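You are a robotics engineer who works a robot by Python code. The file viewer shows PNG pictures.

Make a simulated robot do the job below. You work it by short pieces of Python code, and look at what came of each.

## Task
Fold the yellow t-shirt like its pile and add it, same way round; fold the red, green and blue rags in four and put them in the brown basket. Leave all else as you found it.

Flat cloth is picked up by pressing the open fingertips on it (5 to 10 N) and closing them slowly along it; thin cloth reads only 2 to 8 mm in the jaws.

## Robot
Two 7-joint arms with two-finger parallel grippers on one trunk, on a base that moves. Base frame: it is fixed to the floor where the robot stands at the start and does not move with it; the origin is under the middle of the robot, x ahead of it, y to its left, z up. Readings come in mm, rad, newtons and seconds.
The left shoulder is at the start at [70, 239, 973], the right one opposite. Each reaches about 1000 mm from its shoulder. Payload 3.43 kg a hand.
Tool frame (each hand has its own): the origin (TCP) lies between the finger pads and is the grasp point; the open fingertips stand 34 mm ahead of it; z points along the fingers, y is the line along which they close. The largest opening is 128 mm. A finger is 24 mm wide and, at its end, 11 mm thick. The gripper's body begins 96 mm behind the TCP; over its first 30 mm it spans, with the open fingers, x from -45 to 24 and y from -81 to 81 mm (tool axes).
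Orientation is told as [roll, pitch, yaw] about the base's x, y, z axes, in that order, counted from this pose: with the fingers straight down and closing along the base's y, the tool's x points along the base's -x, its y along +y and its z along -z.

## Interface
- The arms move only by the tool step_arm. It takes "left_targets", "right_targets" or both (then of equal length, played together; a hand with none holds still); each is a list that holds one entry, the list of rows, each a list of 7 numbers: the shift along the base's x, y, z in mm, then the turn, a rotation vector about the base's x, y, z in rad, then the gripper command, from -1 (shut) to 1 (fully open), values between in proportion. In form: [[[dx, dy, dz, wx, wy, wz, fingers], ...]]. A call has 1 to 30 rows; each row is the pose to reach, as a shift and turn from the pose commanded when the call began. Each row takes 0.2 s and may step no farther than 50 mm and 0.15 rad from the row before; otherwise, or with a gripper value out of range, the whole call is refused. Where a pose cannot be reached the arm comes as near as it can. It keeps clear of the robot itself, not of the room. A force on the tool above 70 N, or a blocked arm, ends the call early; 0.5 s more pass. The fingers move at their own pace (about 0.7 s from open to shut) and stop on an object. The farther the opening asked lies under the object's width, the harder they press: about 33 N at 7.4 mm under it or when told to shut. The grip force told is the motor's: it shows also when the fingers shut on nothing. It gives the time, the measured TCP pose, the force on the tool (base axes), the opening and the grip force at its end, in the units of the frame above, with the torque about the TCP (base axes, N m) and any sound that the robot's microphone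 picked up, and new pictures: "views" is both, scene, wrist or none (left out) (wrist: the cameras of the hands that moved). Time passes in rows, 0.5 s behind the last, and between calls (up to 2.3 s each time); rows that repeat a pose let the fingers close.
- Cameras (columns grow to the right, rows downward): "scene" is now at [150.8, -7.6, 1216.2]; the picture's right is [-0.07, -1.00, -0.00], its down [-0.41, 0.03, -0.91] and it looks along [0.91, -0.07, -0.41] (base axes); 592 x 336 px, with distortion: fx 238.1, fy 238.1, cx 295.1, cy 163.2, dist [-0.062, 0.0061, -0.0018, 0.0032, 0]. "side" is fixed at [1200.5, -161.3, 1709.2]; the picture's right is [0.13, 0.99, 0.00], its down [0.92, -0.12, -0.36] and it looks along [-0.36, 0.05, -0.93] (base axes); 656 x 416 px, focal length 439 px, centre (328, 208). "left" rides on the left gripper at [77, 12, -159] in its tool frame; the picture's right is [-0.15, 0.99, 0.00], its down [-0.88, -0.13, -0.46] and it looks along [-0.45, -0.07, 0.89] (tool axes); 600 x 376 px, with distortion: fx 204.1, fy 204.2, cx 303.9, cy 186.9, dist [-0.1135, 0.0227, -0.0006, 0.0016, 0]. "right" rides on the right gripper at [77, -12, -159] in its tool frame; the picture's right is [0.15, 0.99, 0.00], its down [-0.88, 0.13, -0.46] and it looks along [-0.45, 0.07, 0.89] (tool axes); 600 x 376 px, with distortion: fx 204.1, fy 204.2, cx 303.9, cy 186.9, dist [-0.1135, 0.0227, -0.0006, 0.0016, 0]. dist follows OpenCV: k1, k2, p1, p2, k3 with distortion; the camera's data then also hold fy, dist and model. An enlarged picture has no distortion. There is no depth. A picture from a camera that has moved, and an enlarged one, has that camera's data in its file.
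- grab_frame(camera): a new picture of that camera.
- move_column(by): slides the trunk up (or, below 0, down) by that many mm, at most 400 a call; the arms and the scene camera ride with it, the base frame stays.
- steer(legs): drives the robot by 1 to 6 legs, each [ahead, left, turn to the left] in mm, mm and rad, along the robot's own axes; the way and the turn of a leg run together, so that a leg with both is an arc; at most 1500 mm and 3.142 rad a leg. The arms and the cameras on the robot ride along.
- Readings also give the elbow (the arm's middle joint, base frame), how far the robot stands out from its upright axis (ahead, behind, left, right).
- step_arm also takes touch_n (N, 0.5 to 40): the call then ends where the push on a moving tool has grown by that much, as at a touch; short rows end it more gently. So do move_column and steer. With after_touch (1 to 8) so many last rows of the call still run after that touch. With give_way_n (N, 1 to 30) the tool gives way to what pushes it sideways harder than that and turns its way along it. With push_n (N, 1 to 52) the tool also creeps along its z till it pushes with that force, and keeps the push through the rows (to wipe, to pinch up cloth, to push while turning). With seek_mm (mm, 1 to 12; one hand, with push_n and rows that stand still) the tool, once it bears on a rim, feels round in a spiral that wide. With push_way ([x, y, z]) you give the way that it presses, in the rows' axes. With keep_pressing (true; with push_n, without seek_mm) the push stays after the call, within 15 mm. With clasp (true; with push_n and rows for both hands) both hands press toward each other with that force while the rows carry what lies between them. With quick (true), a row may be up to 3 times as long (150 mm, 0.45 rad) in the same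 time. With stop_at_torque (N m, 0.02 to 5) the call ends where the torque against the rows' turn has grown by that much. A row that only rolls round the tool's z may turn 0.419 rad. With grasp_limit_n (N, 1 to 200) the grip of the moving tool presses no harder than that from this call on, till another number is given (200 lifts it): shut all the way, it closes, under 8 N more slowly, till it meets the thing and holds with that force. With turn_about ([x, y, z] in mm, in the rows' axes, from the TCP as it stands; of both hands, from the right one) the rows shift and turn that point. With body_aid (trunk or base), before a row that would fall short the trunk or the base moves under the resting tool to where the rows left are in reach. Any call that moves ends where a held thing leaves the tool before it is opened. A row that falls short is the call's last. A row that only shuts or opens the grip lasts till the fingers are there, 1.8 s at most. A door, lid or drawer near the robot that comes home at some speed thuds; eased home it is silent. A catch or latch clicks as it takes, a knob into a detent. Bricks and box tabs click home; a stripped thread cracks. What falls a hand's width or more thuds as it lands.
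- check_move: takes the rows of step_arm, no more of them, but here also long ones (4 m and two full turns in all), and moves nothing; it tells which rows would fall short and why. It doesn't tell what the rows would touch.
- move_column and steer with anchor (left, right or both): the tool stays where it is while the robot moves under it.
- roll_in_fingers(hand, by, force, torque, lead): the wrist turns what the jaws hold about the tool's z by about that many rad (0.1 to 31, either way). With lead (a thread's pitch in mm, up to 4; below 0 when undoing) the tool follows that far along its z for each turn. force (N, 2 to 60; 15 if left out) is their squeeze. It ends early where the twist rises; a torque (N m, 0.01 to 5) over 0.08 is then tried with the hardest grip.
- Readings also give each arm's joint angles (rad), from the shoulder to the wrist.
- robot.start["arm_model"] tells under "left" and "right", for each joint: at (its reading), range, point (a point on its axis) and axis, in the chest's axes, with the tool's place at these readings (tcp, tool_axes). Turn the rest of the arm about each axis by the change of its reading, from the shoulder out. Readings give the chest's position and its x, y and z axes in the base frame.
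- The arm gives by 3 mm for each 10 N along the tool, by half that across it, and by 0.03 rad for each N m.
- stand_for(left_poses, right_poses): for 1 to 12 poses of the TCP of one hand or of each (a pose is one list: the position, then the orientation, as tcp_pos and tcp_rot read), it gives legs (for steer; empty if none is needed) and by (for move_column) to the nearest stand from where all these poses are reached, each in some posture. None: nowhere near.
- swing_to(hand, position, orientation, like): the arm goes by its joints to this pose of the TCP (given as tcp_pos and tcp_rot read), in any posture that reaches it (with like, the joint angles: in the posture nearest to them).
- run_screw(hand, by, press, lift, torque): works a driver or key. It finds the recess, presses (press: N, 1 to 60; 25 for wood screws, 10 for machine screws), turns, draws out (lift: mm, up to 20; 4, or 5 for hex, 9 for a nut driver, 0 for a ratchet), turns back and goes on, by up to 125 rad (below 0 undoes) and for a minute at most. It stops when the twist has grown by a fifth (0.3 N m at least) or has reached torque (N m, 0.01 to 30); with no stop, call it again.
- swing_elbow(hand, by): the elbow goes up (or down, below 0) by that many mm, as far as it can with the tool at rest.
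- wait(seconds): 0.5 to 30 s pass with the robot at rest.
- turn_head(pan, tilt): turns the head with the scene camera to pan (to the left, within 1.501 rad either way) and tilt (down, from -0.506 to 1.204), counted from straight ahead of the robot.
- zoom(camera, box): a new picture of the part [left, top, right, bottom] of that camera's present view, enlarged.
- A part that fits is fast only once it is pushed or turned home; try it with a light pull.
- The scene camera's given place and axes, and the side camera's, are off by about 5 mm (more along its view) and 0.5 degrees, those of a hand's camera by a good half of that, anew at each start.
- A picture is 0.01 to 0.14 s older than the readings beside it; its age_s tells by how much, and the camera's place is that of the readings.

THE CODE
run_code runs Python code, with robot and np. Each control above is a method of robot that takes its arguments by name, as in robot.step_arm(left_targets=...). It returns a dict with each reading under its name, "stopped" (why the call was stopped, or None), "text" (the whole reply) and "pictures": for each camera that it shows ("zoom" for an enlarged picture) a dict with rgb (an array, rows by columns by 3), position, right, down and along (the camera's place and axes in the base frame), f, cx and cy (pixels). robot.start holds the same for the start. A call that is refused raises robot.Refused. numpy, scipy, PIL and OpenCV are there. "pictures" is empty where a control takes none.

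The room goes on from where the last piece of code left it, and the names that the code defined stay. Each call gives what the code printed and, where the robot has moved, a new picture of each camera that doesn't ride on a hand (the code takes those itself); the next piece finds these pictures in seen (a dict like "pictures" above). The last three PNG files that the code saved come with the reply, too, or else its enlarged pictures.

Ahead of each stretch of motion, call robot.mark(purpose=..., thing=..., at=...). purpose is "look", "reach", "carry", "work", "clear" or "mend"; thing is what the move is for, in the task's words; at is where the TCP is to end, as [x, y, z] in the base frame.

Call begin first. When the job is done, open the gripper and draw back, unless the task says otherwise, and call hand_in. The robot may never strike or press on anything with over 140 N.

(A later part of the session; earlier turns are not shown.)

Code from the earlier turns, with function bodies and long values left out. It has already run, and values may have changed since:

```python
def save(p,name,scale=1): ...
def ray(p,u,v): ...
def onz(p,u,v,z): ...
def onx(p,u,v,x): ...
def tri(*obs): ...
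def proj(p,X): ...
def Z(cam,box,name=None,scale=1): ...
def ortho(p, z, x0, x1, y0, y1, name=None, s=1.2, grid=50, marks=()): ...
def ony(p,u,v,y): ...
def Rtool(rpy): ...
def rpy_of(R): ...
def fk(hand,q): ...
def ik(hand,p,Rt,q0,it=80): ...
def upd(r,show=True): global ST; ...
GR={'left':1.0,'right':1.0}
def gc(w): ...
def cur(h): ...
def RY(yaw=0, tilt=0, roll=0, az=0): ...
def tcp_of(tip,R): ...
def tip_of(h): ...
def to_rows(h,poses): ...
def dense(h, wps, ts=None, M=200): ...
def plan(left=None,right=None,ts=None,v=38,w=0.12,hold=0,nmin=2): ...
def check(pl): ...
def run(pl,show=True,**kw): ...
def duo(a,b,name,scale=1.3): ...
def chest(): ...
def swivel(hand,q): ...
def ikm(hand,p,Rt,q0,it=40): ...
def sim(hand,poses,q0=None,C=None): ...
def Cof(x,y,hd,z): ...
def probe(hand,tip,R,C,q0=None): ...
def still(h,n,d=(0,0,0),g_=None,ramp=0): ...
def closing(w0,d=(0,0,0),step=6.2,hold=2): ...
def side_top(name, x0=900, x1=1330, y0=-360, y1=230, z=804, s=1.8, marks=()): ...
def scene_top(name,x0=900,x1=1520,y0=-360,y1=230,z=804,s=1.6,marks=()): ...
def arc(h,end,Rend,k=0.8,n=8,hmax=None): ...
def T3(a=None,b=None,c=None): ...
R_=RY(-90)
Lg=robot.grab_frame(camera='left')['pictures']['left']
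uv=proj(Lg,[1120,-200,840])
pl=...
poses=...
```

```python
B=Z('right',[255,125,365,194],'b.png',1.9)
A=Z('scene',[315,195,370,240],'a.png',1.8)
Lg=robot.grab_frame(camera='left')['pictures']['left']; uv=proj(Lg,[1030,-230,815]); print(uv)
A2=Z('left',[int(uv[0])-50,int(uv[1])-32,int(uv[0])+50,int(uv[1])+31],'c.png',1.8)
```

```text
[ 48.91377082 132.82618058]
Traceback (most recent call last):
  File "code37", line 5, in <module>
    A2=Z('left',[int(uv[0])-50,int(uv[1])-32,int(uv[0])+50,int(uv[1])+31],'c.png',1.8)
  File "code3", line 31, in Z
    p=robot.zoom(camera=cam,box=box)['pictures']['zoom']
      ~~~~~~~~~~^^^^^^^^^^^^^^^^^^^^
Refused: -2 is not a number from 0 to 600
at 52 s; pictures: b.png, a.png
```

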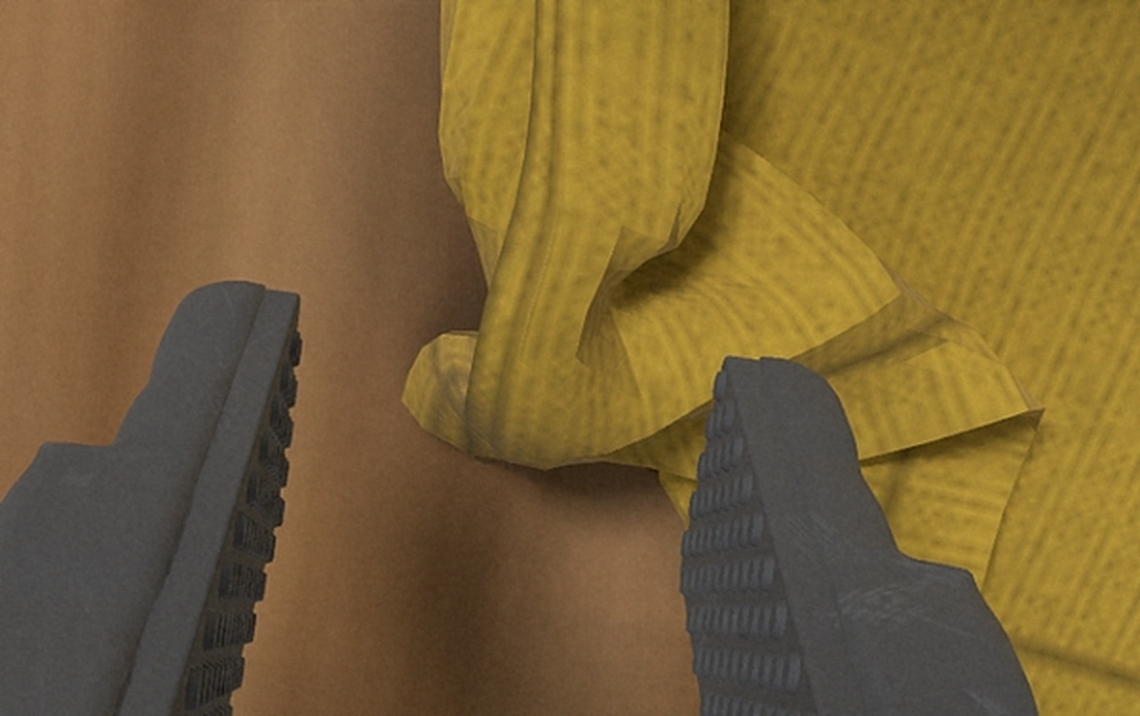

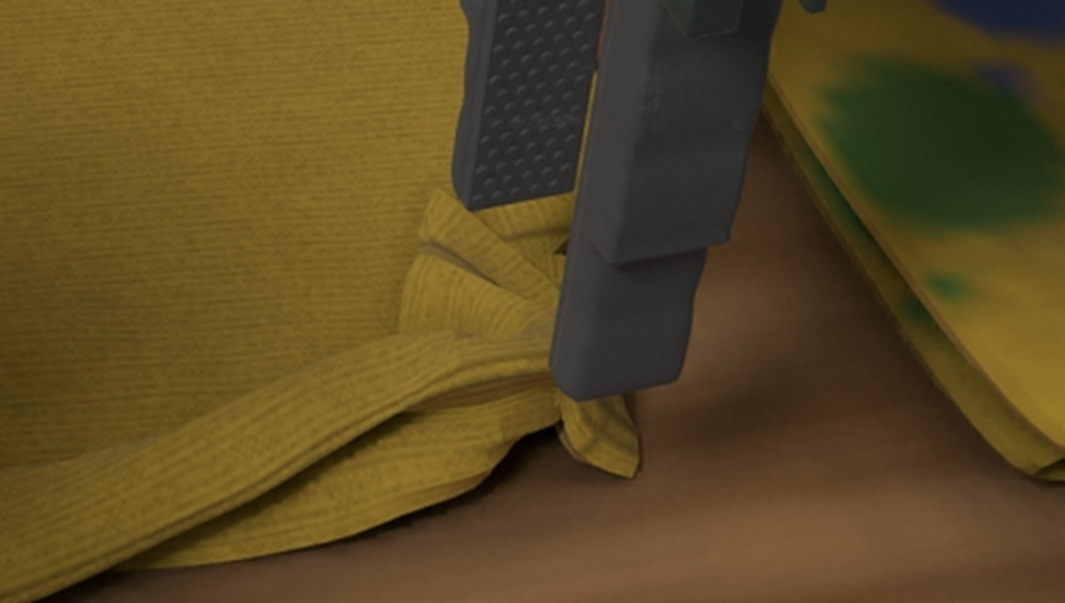

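```python
A2=Z('left',[0,100,100,163],'c.png',1.8)
for nm,uv,z_ in (('tip',(403,395),803),('seam foot',(470,440),812),('hem mid',(545,468),808),('2nd fold',(1043,410),815),('seam top',(480,330),828)):
    print(nm,onz(B,uv[0]/1.9,uv[1]/1.9,z_).round())
print(onz(A,633/1.8,476/1.8,803).round(), tri((B,403/1.9,395/1.9),(A,633/1.8,476/1.8)))
print(tri((B,1043/1.9,410/1.9),(A,437/1.8,188/1.8)))
```

```text
tip [1018. -241.  803.]
seam foot [1027. -242.  812.]
hem mid [1037. -246.  808.]
2nd fold [1095. -227.  815.]
seam top [1026. -223.  828.]
[1021. -254.  803.] (array([1017.43863591, -245.71704422,  807.56650229]), [6.0, 6.0])
(array([1090.71240034, -229.87856434,  824.60766136]), [5.5, 5.5])
at 52 s; pictures: c.png
```

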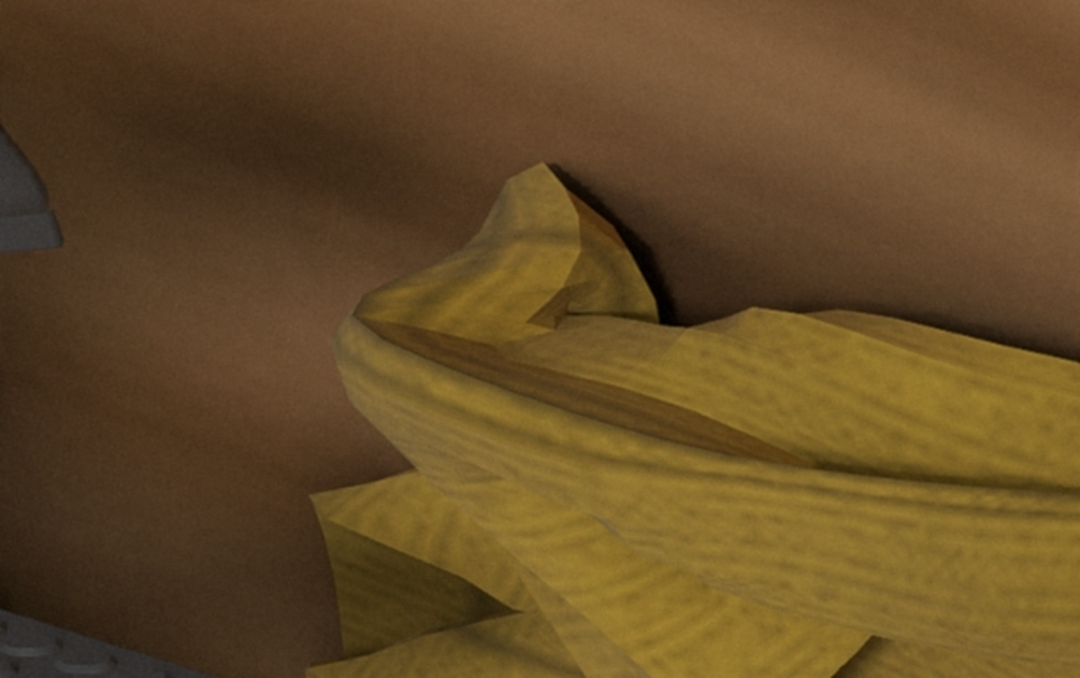

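```python
for bx,by,hd,zc in ((500,28,-0.009,1122),(500,28,-0.009,1000),(500,28,-0.009,940),(440,28,-0.009,1122),(500,28,-0.25,1122),(500,80,-0.25,1122),(520,80,-0.25,1000),(500,28,-0.25,1000)):
    C=Cof(bx,by,hd,zc); print(bx,by,hd,zc)
    for nm,h_,tip,Rr in (('R pull','right',(988,-255,830),RY(-90)),('R end','right',(1110,-262,820),RY(-90,-30)),('R far','right',(1290,-285,802),RY(-90)),('L sl','left',(945,60,802),RY(31)),('L end','left',(1200,45,820),RY(-30)),('L far','left',(1385,0,802),RY(55))):
        q,ep,er,el=probe(h_,tip,Rr,C); print('   ',nm,ep,er,el,q)
```

```text
500 28 -0.009 1122
    R pull 0 0.0 [ 837. -533. 1219.] [ 1.97  0.9  -2.17  2.17 -1.52  1.21 -0.4 ]
    R end 0 0.0 [ 955. -391. 1172.] [ 1.74  0.48 -2.18  1.13 -0.94  1.64 -1.1 ]
    R far 0 0.0 [ 970. -363. 1148.] [ 1.67  0.42 -2.06  0.83 -1.19  1.31 -1.24]
    L sl 0 0.0 [ 972.  336. 1266.] [ 1.96  0.23 -2.17  2.15  1.65 -0.95  2.33]
    L end 0 0.0 [ 996.  297. 1187.] [ 1.75  0.15 -2.02  1.22  1.9  -1.25  0.46]
    L far 81 0.07 [ 974.  118. 1088.] [ 1.55 -0.2  -1.99  0.27  2.03 -1.4   1.41]
500 28 -0.009 1000
    R pull 0 0.0 [ 804. -532. 1162.] [ 2.22  0.9  -2.13  2.14 -1.25  1.35 -0.49]
    R end 0 0.0 [ 939. -387. 1127.] [ 1.94  0.47 -2.23  1.14 -0.81  1.77 -1.1 ]
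    R far 0 0.0 [ 961. -361. 1091.] [ 1.83  0.41 -2.05  0.82 -1.14  1.48 -1.26]
    L sl 0 0.0 [ 925.  359. 1228.] [ 2.18  0.29 -2.06  2.14  1.97 -1.05  2.15]
    L end 0 0.0 [ 981.  300. 1129.] [ 1.9   0.16 -1.94  1.19  2.   -1.41  0.43]
    L far 81 0.08 [ 974.  117. 1031.] [ 1.72 -0.2  -2.02  0.27  2.12 -1.53  1.41]
500 28 -0.009 940
    R pull 0 0.0 [ 791. -529. 1126.] [ 2.31  0.89 -2.08  2.08 -1.13  1.45 -0.54]
    R end 0 0.0 [ 931. -378. 1100.] [ 2.03  0.45 -2.26  1.1  -0.76  1.86 -1.12]
    R far 0 0.0 [ 958. -349. 1057.] [ 1.89  0.39 -2.04  0.74 -1.12  1.57 -1.29]
    L sl 0 0.0 [ 902.  372. 1196.] [ 2.26  0.32 -1.99  2.09  2.1  -1.14  2.06]
    L end 0 0.0 [ 972.  295. 1097.] [ 1.96  0.14 -1.9   1.13  2.04 -1.51  0.39]
    L far 86 0.09 [ 969.  115. 1001.] [ 1.78 -0.2  -1.96  0.25  2.1  -1.6   1.41]
440 28 -0.009 1122
    R pull 0 0.0 [ 802. -509. 1222.] [ 1.95  0.82 -2.17  1.97 -1.44  1.19 -0.53]
    R end 0 0.0 [ 923. -321. 1140.] [ 1.66  0.31 -2.21  0.7  -0.89  1.77 -1.31]
    R far 18 0.02 [ 933. -276. 1106.] [ 1.52  0.13 -2.02  0.12 -1.11  1.46 -1.61]
    L sl 0 0.0 [ 914.  343. 1255.] [ 1.93  0.25 -2.18  1.97  1.74 -0.98  2.12]
    L end 0 0.0 [ 940.  251. 1158.] [ 1.68  0.04 -2.    0.86  1.94 -1.33  0.24]
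    L far 132 0.12 [ 918.  129. 1089.] [ 1.55 -0.17 -1.98  0.28  2.04 -1.36  1.4 ]
500 28 -0.25 1122
    R pull 0 0.0 [ 809. -507. 1238.] [ 1.92  0.56 -2.12  1.98 -1.42  1.14 -0.51]
    R end 0 0.0 [ 925. -326. 1144.] [ 1.66  0.06 -2.21  0.71 -0.87  1.75 -1.3 ]
    R far 16 0.02 [ 933. -286. 1108.] [ 1.53 -0.11 -1.99  0.15 -1.15  1.46 -1.58]
    L sl 0 0.0 [1029.  343. 1237.] [ 1.92  0.54 -2.18  2.34  1.51 -1.06  2.51]
    L end 0 0.0 [1041.  318. 1211.] [ 1.84  0.48 -2.13  1.5   1.86 -1.18  0.62]
    L far 27 0.03 [1040.  125. 1102.] [ 1.51 -0.04 -2.08  0.05  2.1  -1.47  1.3 ]
500 80 -0.25 1122
    R pull 0 0.0 [ 779. -485. 1233.] [ 1.93  0.66 -2.14  1.96 -1.42  1.15 -0.63]
    R end 0 0.0 [ 919. -296. 1138.] [ 1.65  0.11 -2.21  0.67 -0.9   1.78 -1.39]
    R far 21 0.02 [ 931. -246. 1101.] [ 1.51 -0.08 -1.98  0.06 -1.16  1.48 -1.69]
    L sl 0 0.0 [1035.  332. 1252.] [ 1.94  0.39 -2.17  2.25  1.57 -1.01  2.55]
    L end 0 0.0 [1048.  324. 1206.] [ 1.81  0.38 -2.1   1.42  1.88 -1.19  0.65]
    L far 42 0.04 [1021.  127. 1087.] [ 1.56 -0.01 -2.09  0.28  2.1  -1.4   1.47]
520 80 -0.25 1000
    R pull 0 0.0 [ 756. -491. 1172.] [ 2.13  0.71 -2.05  1.99 -1.22  1.32 -0.68]
    R end 0 0.0 [ 916. -319. 1110.] [ 1.87  0.18 -2.25  0.86 -0.79  1.85 -1.32]
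    R far 5 0.01 [ 955. -217. 1033.] [ 1.71  0.01 -1.98  0.28 -1.14  1.59 -1.58]
    L sl 0 0.0 [ 999.  348. 1241.] [ 2.24  0.39 -2.12  2.29  1.94 -1.01  2.4 ]
    L end 0 0.0 [1047.  341. 1151.] [ 1.98  0.41 -2.02  1.48  1.99 -1.35  0.66]
    L far 27 0.03 [1048.  149. 1048.] [ 1.67 -0.11 -2.11  0.05  2.15 -1.63  1.37]
500 28 -0.25 1000
    R pull 0 0.0 [ 776. -506. 1179.] [ 2.1   0.58 -2.02  1.95 -1.2   1.3  -0.61]
    R end 0 0.0 [ 915. -323. 1097.] [ 1.84  0.06 -2.24  0.73 -0.75  1.89 -1.3 ]
    R far 18 0.02 [ 931. -282. 1052.] [ 1.68 -0.12 -1.98  0.13 -1.13  1.62 -1.59]
    L sl 0 0.0 [ 972.  358. 1230.] [ 2.26  0.54 -2.17  2.32  1.91 -1.05  2.31]
    L end 0 0.0 [1022.  327. 1148.] [ 1.99  0.5  -2.05  1.48  1.97 -1.36  0.57]
    L far 28 0.03 [1038.  125. 1048.] [ 1.67 -0.04 -2.12  0.05  2.15 -1.62  1.3 ]
at 52 s; pictures: none, as the robot has not moved
```

```python
robot.mark(purpose='mend',thing='yellow t-shirt, pleated hem corner',at=[1026,-247,836])
r=upd(robot.steer(legs=[[-20,70,-0.13]],anchor='both'))
pl=plan(right=[((1027,-245,838),R_,33),((1026,-247,814),R_,32)],v=25,nmin=3)
r=run(pl,show=False)
r=upd(robot.step_arm(right_targets=[still('right',8,(0,0,-6),ramp=2)],push_n=7,views='wrist'))
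print(tip_of('right'),tip_of('left'))
B=Z('right',[235,115,385,209],'b.png',1.9)
```

```text
t 54.8 stopped: None
  left [967.7, 38.8, 846.2] [0.0, 0.0, 0.536] F [0.0, -0.1, 0.1] w 3.4 g 32.9 elb [982.0, 309.0, 1289.0] q [2.016, 0.147, -2.217, 2.0, 1.801, -0.895, 2.297]
  right [1028.7, -226.5, 891.5] [-0.005, 0.002, -1.578] F [0.2, 0.7, 0.2] w 39.4 g 0.1 elb [801.0, -453.0, 1239.0] q [1.972, 0.728, -2.128, 1.88, -1.358, 1.223, -0.67]
   robot x, y, heading: [484.1, 99.1, -0.136] | stands out: [650.0, 300.0, 360.0, 590.0] | chest position: [489.3, 96.2, 1122.5]
t 58.0 stopped: None
  left [967.8, 39.1, 846.4] [0.0, 0.0, 0.536] F [0.1, -0.2, 0.0] w 3.4 g 33.0 elb [982.0, 309.0, 1289.0] q [2.014, 0.147, -2.217, 1.998, 1.801, -0.895, 2.297]
  right [1026.2, -246.5, 837.3] [0.009, 0.002, -1.569] F [0.1, -0.3, 6.5] w 32.6 g 0.5 elb [799.0, -466.0, 1207.0] q [1.883, 0.764, -2.155, 1.878, -1.464, 1.152, -0.681]
   right joints allow a turn about the tool's z of: [3.665, -2.269] | robot x, y, heading: [484.0, 99.1, -0.136] | stands out: [650.0, 300.0, 360.0, 600.0] | chest position: [488.8, 96.6, 1122.6]
[1026.50587323 -246.43145324  803.30144499] [967.8  39.1 812.4]
at 58 s; pictures: scene, side, b.png
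```

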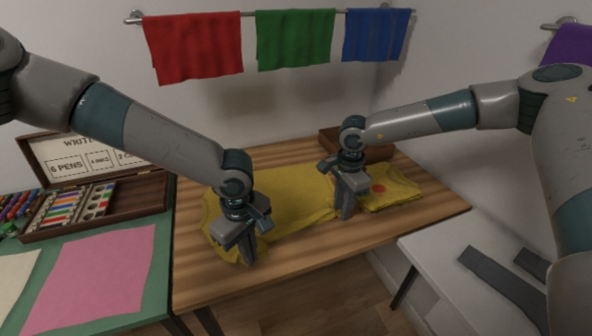

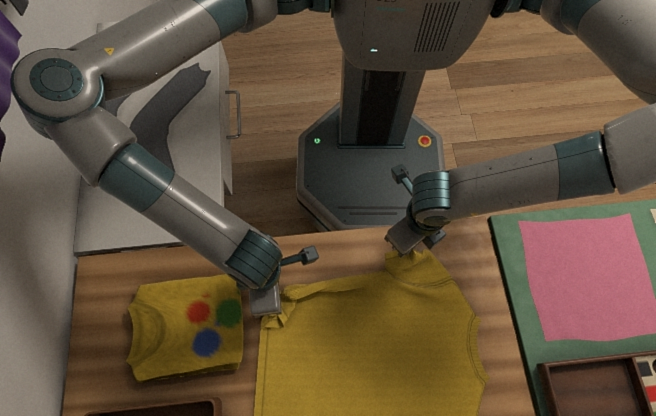

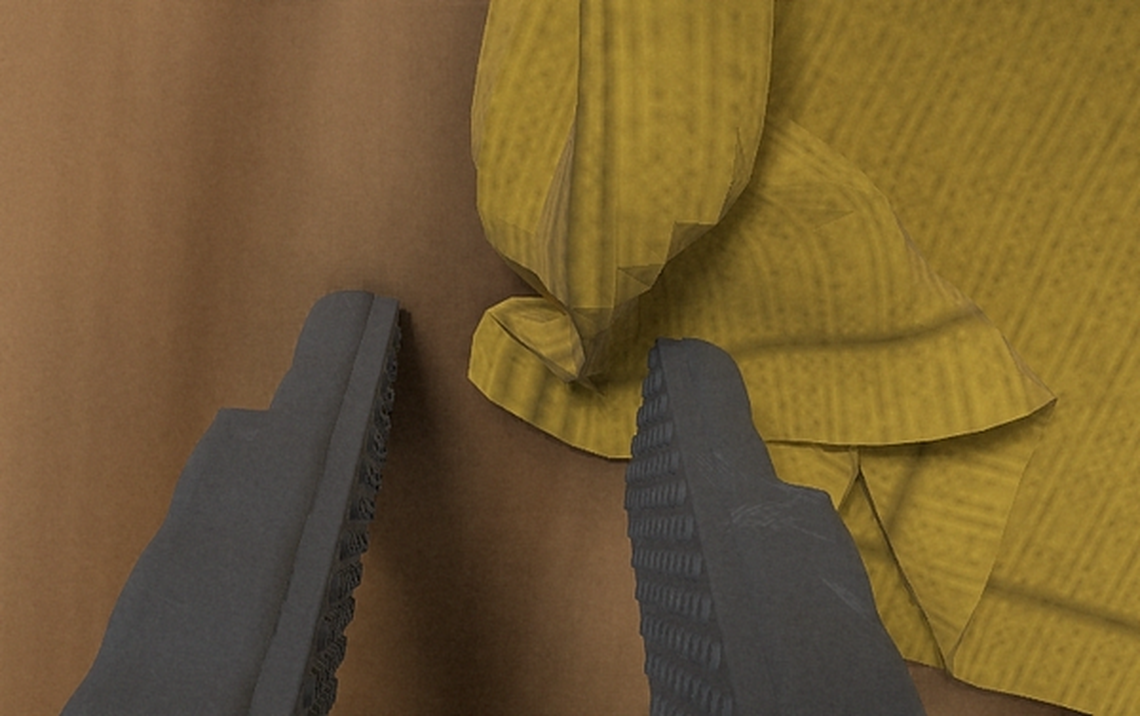

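```python
rows=[[-52*s_,-24*s_,0,0,0,0,GR['right']] for s_ in (0.08,0.2,0.35,0.5,0.65,0.8,0.92,1)]
r=upd(robot.step_arm(right_targets=[rows],push_n=6,views='wrist'))
B=Z('right',[200,50,460,230],'b.png',1.9); side_top('o1.png');
```

```text
t 60.1 stopped: None
  left [967.9, 39.0, 846.4] [0.0, 0.0, 0.536] F [0.0, -0.1, 0.3] w 3.4 g 33.3 elb [982.0, 310.0, 1289.0] q [2.014, 0.147, -2.217, 1.998, 1.801, -0.895, 2.295]
  right [975.7, -270.0, 837.3] [0.011, 0.004, -1.567] F [2.1, 1.3, 5.0] w 33.0 g 0.9 elb [757.0, -499.0, 1204.0] q [1.915, 0.89, -2.18, 2.03, -1.529, 1.168, -0.641]
   right joints allow a turn about the tool's z of: [3.665, -2.269] | robot x, y, heading: [484.0, 99.1, -0.136] | stands out: [600.0, 300.0, 360.0, 640.0] | chest position: [488.8, 96.4, 1122.5]
at 60 s; pictures: scene, side, b.png, o1.png
```

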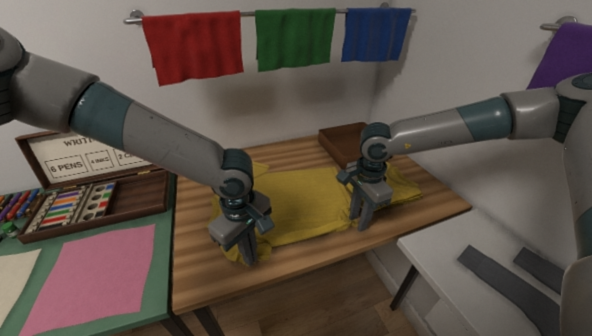

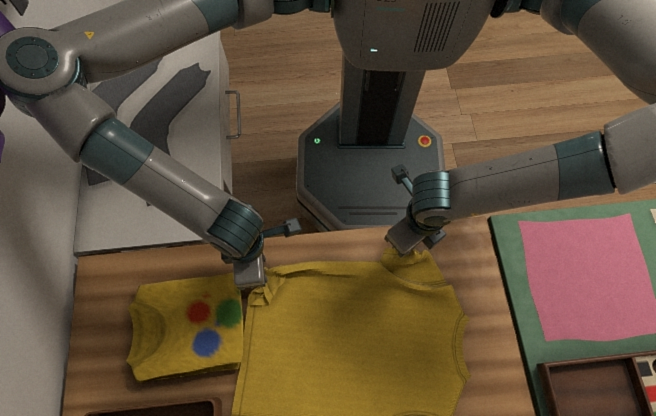

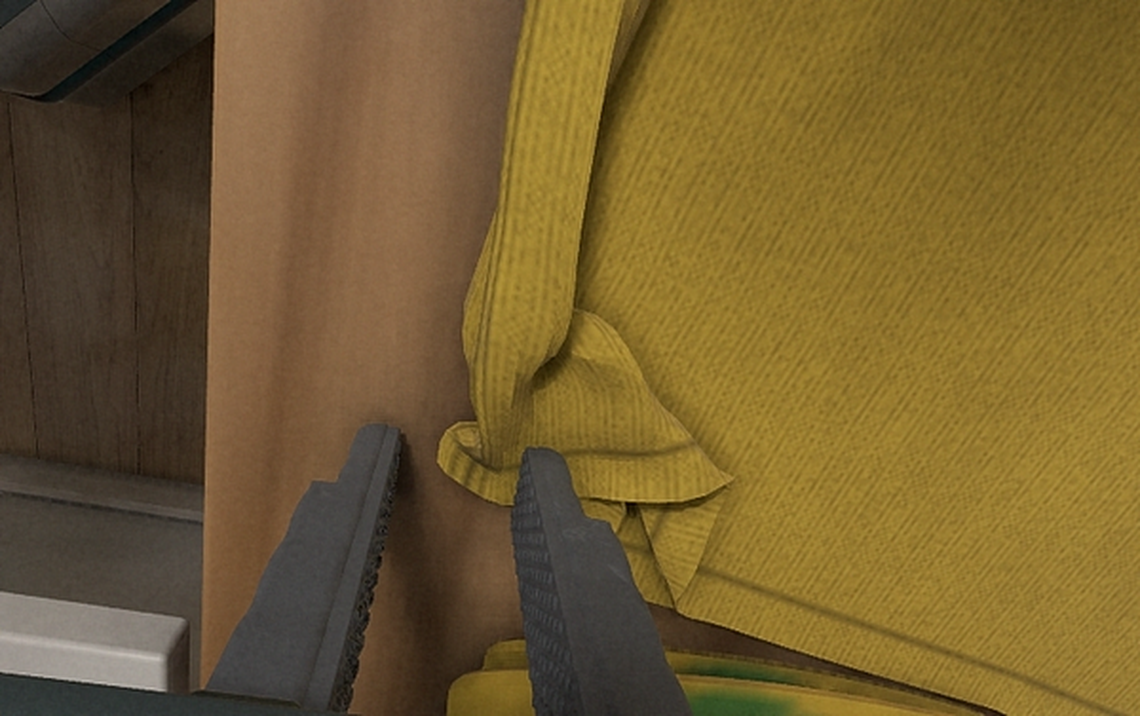

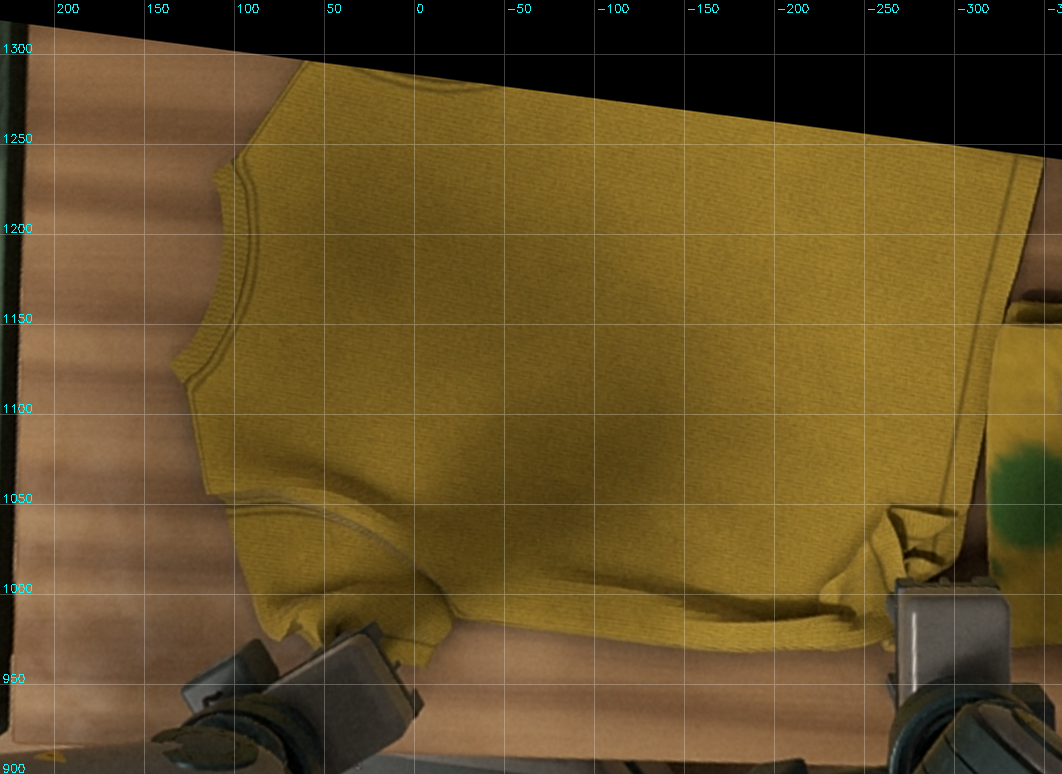

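```python
robot.mark(purpose='mend',thing='yellow t-shirt, draw it back from the pile',at=[956,88,837])
ss=(0.08,0.2,0.35,0.5,0.65,0.8,0.92,1)
rr=[[18*s_,42*s_,0,0,0,0,GR['right']] for s_ in ss]; ll=[[-12*s_,50*s_,0,0,0,0,-1] for s_ in ss]
for w_ in (8,16,24,32,40,48,48):
    rr.append(rr[-1]); ll.append(ll[7][:6]+[gc(w_)])
r=upd(robot.step_arm(right_targets=[rr],left_targets=[ll],push_n=5,views='wrist')); GR['left']=gc(48)
duo(Z('left',[170,70,450,246]),Z('right',[170,70,450,246]),'lr.png'); side_top('o1.png');
```

```text
t 63.5 stopped: None
  left [955.5, 89.4, 837.0] [-0.004, 0.002, 0.534] F [-0.2, 0.2, 4.2] w 47.6 g 0.1 elb [981.0, 351.0, 1290.0] q [2.026, 0.241, -2.271, 2.124, 1.698, -0.86, 2.346]
  right [992.1, -228.8, 837.5] [0.005, 0.0, -1.569] F [-0.7, -0.6, 5.6] w 32.6 g 0.0 elb [793.0, -472.0, 1205.0] q [1.883, 0.787, -2.14, 2.0, -1.515, 1.166, -0.567]
   left joints allow a turn about the tool's z of: [5.236, -0.698] | right joints allow a turn about the tool's z of: [3.665, -2.443] | robot x, y, heading: [484.0, 99.1, -0.136] | stands out: [610.0, 300.0, 400.0, 610.0] | chest position: [488.3, 96.7, 1122.6]
at 64 s; pictures: scene, side, lr.png, o1.png
```

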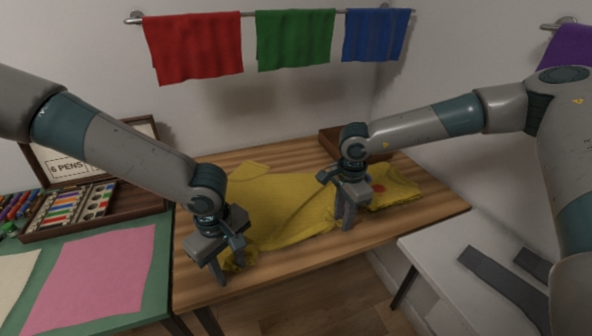

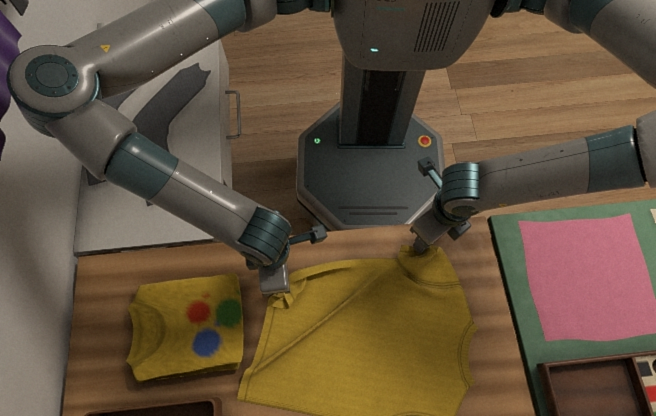

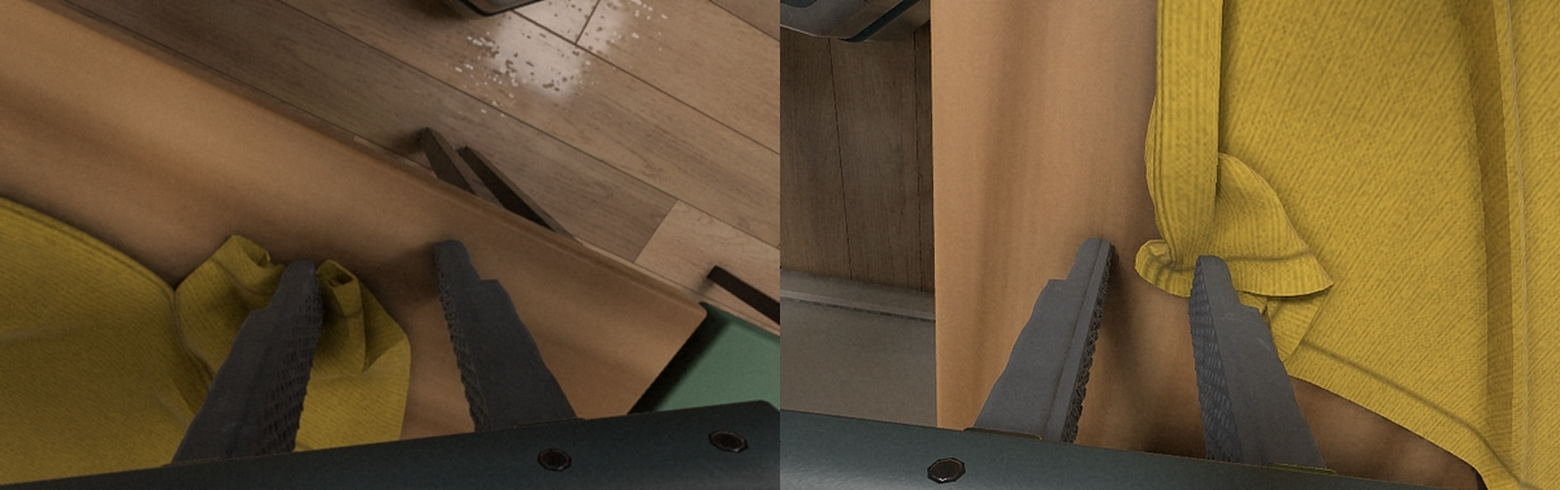

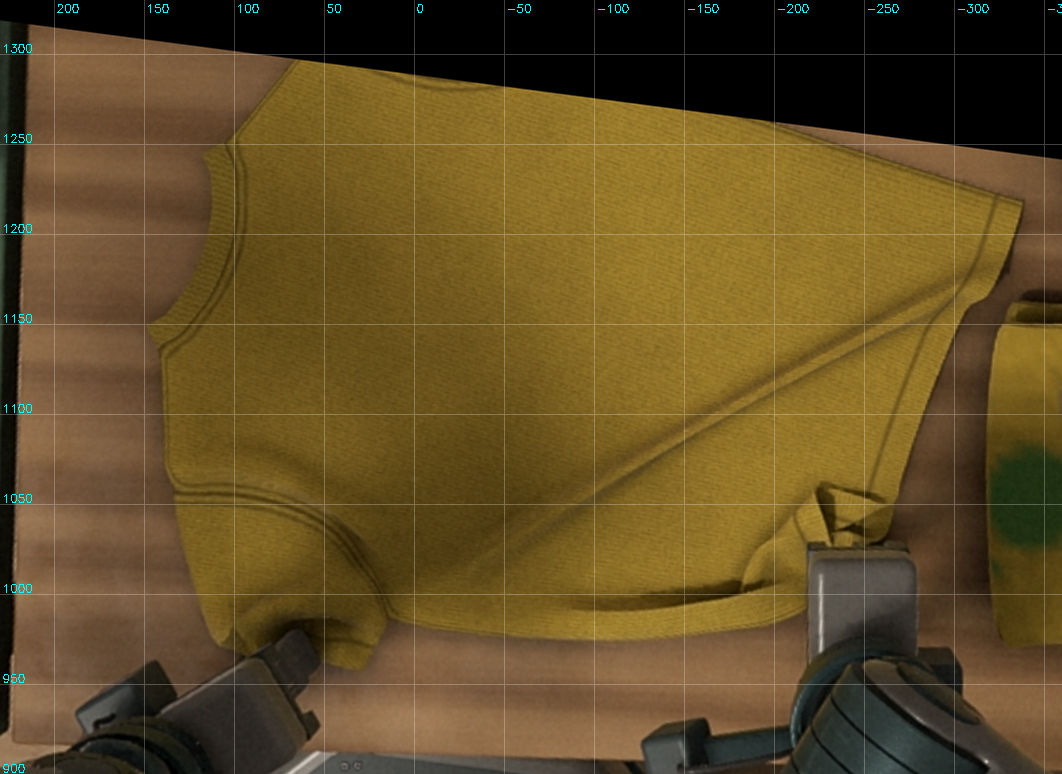

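```python
scene_top('o2.png',x0=900,x1=1520,y0=-420,y1=230);
Z('scene',[500,0,592,130],'a.png',1.5);
```

```text
at 64 s; pictures: o2.png, a.png
```

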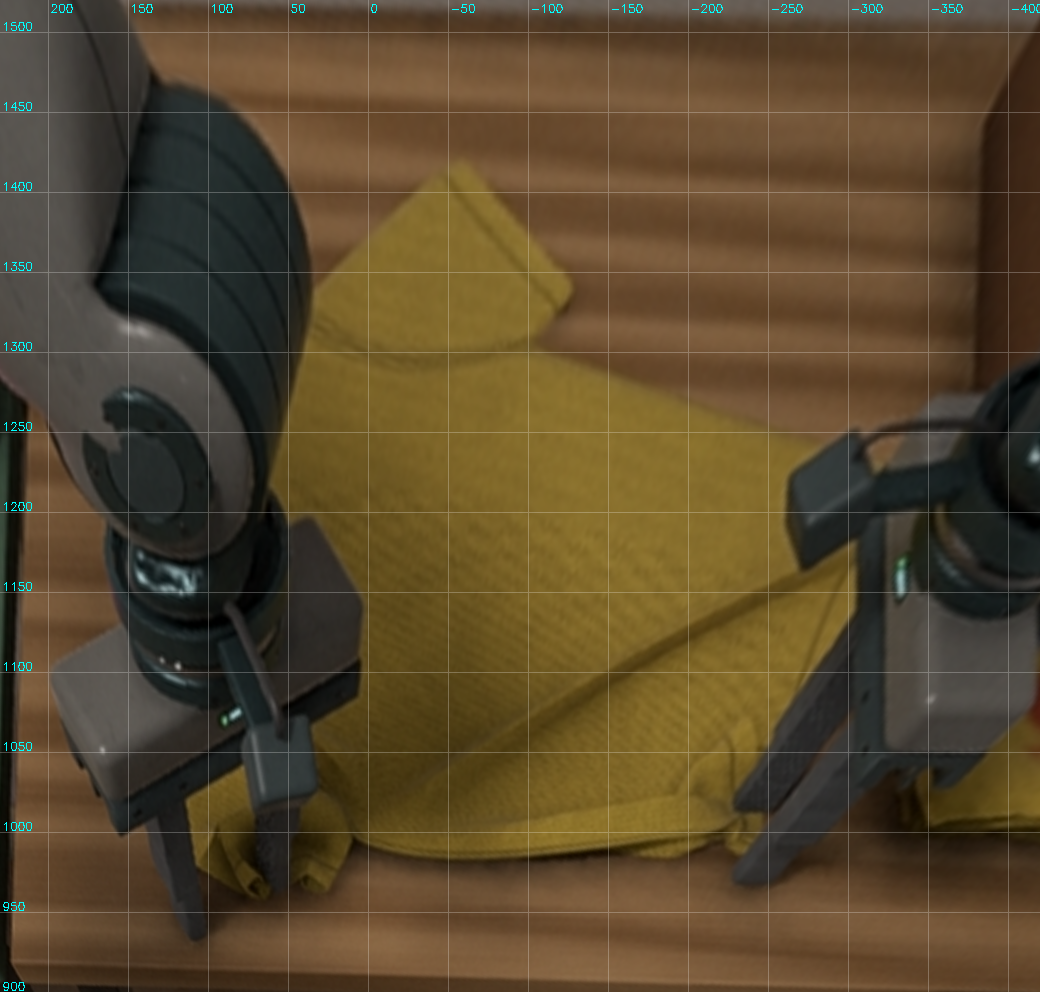

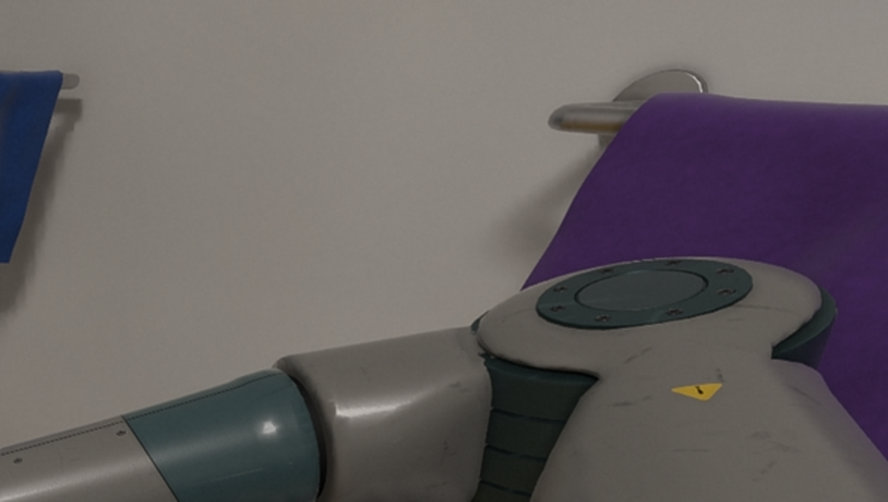

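```python
Rl=RY(-28,30,az=-28)
pl=plan(left=[((965,85,845),RY(28),None),((1120,0,875),RY(0,15,az=-28),60),((1262,-73,840),Rl,64),((1270,-78,815),Rl,64)],ts=[0.15,0.5,0.88,1])
check(pl)
robot.mark(purpose='mend',thing='yellow t-shirt, stretch it flat',at=[1255,-70,838])
r=run(pl,show=False)
def press(hands,n=6,N=6,d=(0,0,-4),**kw):
    return upd(robot.step_arm(**{h+'_targets':[still(h,n,d,ramp=1)] for h in hands},push_n=N,push_way=[0,0,-1],**kw))
r=press(['left']); print(tip_of('left'),tip_of('right'))
```

```text
14 rows; every row is in reach
t 68.8 stopped: None
  left [1255.4, -70.6, 837.1] [-0.002, -0.525, -0.485] F [-0.9, -1.2, 6.0] w 61.9 g 1.1 elb [1007.0, 262.0, 1181.0] q [1.745, 0.049, -2.135, 1.253, 1.447, -0.763, 1.016]
  right [992.2, -229.1, 837.7] [0.005, 0.002, -1.567] F [-0.1, 0.2, 4.6] w 32.6 g 0.2 elb [792.0, -472.0, 1206.0] q [1.883, 0.787, -2.14, 2.0, -1.513, 1.166, -0.569]
   left joints allow a turn about the tool's z of: [4.014, -2.094] | robot x, y, heading: [484.0, 99.1, -0.136] | stands out: [830.0, 300.0, 320.0, 610.0] | chest position: [488.8, 96.4, 1123.3]
[1270.44422774  -78.60491152  807.67904483] [ 992.36973992 -229.03135601  803.700493  ]
at 69 s; pictures: scene, side
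```

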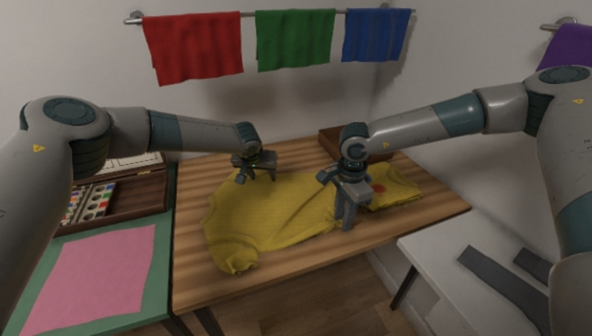

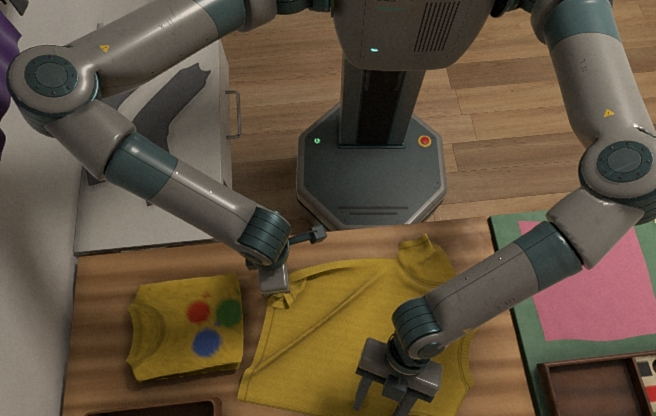

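```python
tl=tip_of('left'); tr=tip_of('right')
pl=plan(left=[(tl+[44,55,0],RY(-16,30,az=-16),None),(tl+[60,73,0],RY(-11,30,az=-11),None)],
        right=[(tr+[2,-22,0],cur('right')[1],None),(tr+[39,-29,0],cur('right')[1],None)],ts=[0.6,1],v=10)
check(pl)
r=run(pl,push_n=6,push_way=[0,0,-1],views='wrist')
Z('right',[200,50,460,230],'b.png',1.9); side_top('o1.png'); scene_top('o2.png',y0=-420);
```

```text
13 rows; every row is in reach
t 72.1 stopped: None
  left [1312.3, -3.8, 837.0] [-0.002, -0.525, -0.192] F [-4.8, -3.1, 6.3] w 64.3 g 0.0 elb [1011.0, 277.0, 1169.0] q [1.716, 0.084, -2.135, 1.122, 1.447, -0.857, 1.141]
  right [1030.8, -257.4, 837.2] [0.007, 0.003, -1.567] F [-1.3, 0.4, 6.9] w 32.6 g 0.0 elb [795.0, -472.0, 1197.0] q [1.854, 0.785, -2.115, 1.85, -1.471, 1.183, -0.717]
   left joints allow a turn about the tool's z of: [4.014, -1.92] | right joints allow a turn about the tool's z of: [3.84, -2.269] | robot x, y, heading: [484.0, 99.1, -0.136] | stands out: [860.0, 300.0, 330.0, 610.0] | chest position: [488.0, 96.4, 1123.4]
at 72 s; pictures: scene, side, b.png, o1.png, o2.png
```

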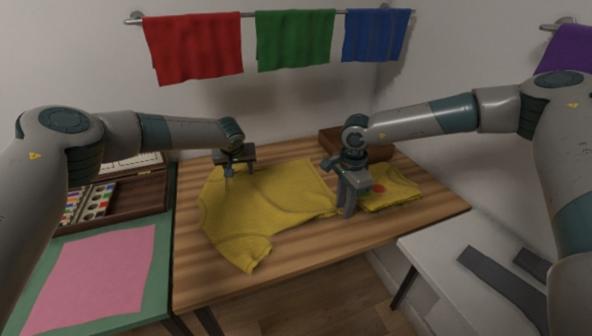

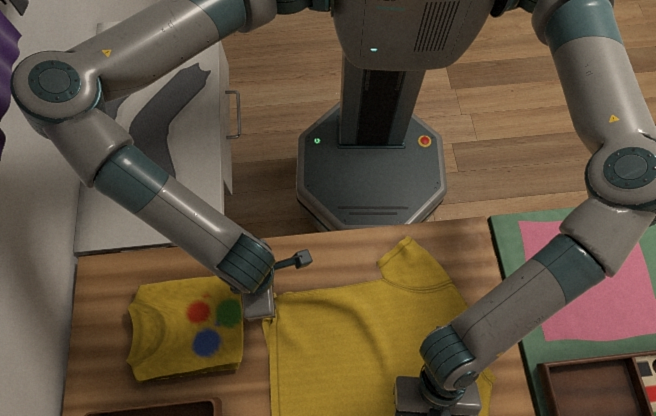

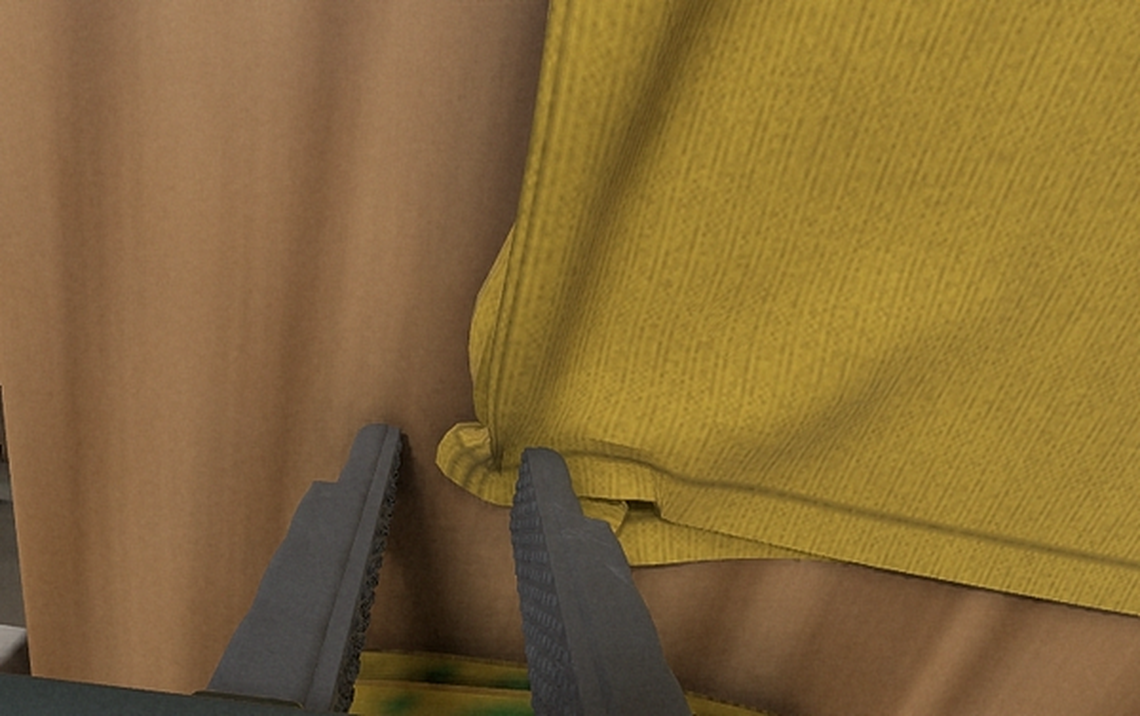

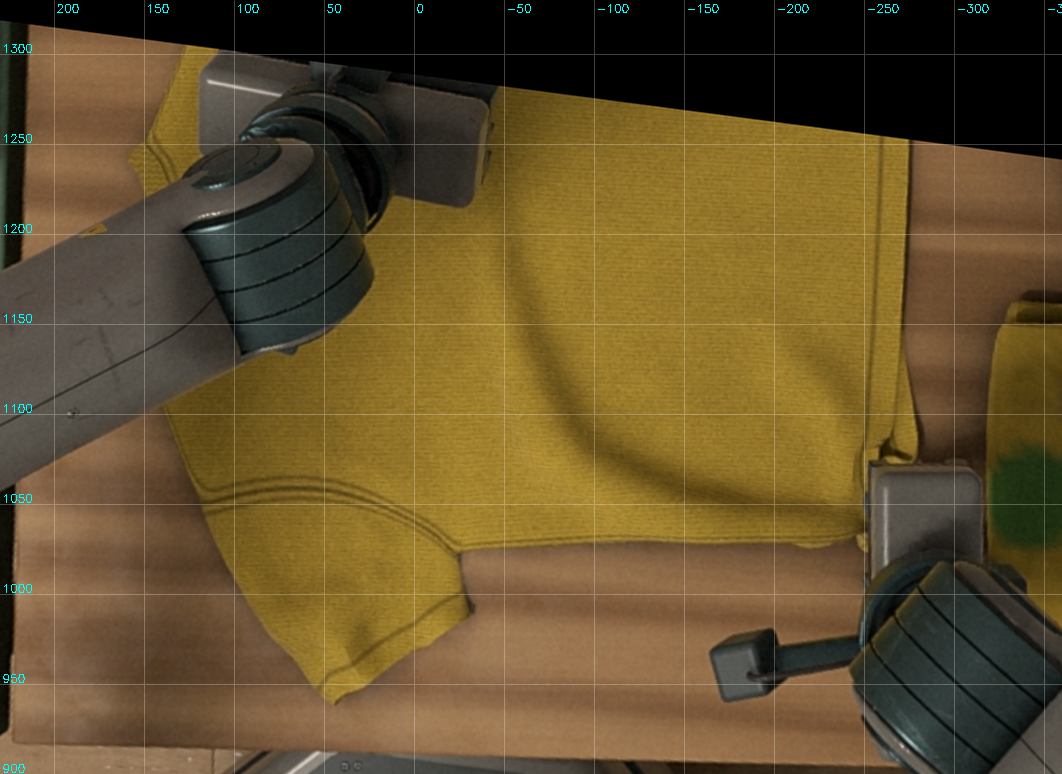

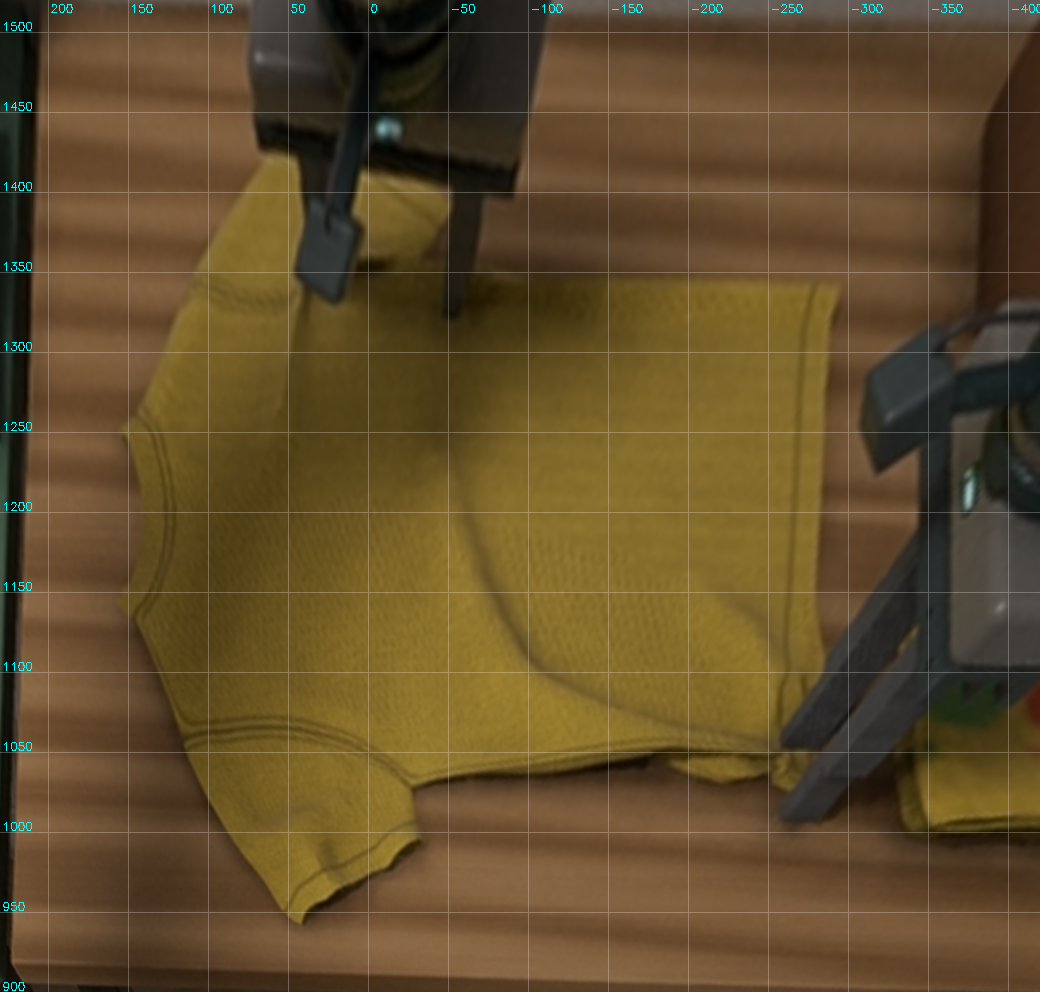

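```python
tl=tip_of('left'); tr=tip_of('right')
pl=plan(left=[(tl+[-8,0,40],RY(-15,27,az=-11),50),((1120,25,880),RY(-55,12,az=-11),40),((975,42,850),RY(-90),33),((960,43,832),RY(-95),33)],
        right=[(tr+[0,0,22],RY(-90),None),(tr+[1,3,28],RY(-90),None),(tr+[2,4,28],RY(-90),None),(tr+[2,4,28],RY(-90),None)],ts=[0.12,0.5,0.9,1])
check(pl)
robot.mark(purpose='reach',thing='yellow t-shirt, near sleeve tip and hem corner',at=[960,43,836])
r=run(pl,views='wrist')
duo(Z('left',[170,70,450,246]),Z('right',[170,70,450,246]),'lr.png'); side_top('o1.png'); scene_top('o2.png',y0=-420);
```

```text
16 rows; every row is in reach
t 75.9 stopped: None
  left [961.3, 44.4, 862.3] [0.007, 0.0, -1.66] F [0.3, -0.6, 0.3] w 33.0 g 0.1 elb [998.0, 350.0, 1244.0] q [1.895, 0.253, -2.014, 2.037, 1.7, -1.119, 0.161]
  right [1033.3, -253.7, 862.7] [-0.007, -0.003, -1.574] F [-0.5, -0.5, -0.2] w 32.6 g 0.0 elb [795.0, -469.0, 1209.0] q [1.89, 0.778, -2.093, 1.845, -1.424, 1.239, -0.721]
   left joints allow a turn about the tool's z of: [3.142, -3.142] | right joints allow a turn about the tool's z of: [3.84, -2.269] | robot x, y, heading: [484.0, 99.1, -0.136] | stands out: [660.0, 300.0, 390.0, 610.0] | chest position: [489.4, 96.5, 1121.6]
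at 76 s; pictures: scene, side, lr.png, o1.png, o2.png
```

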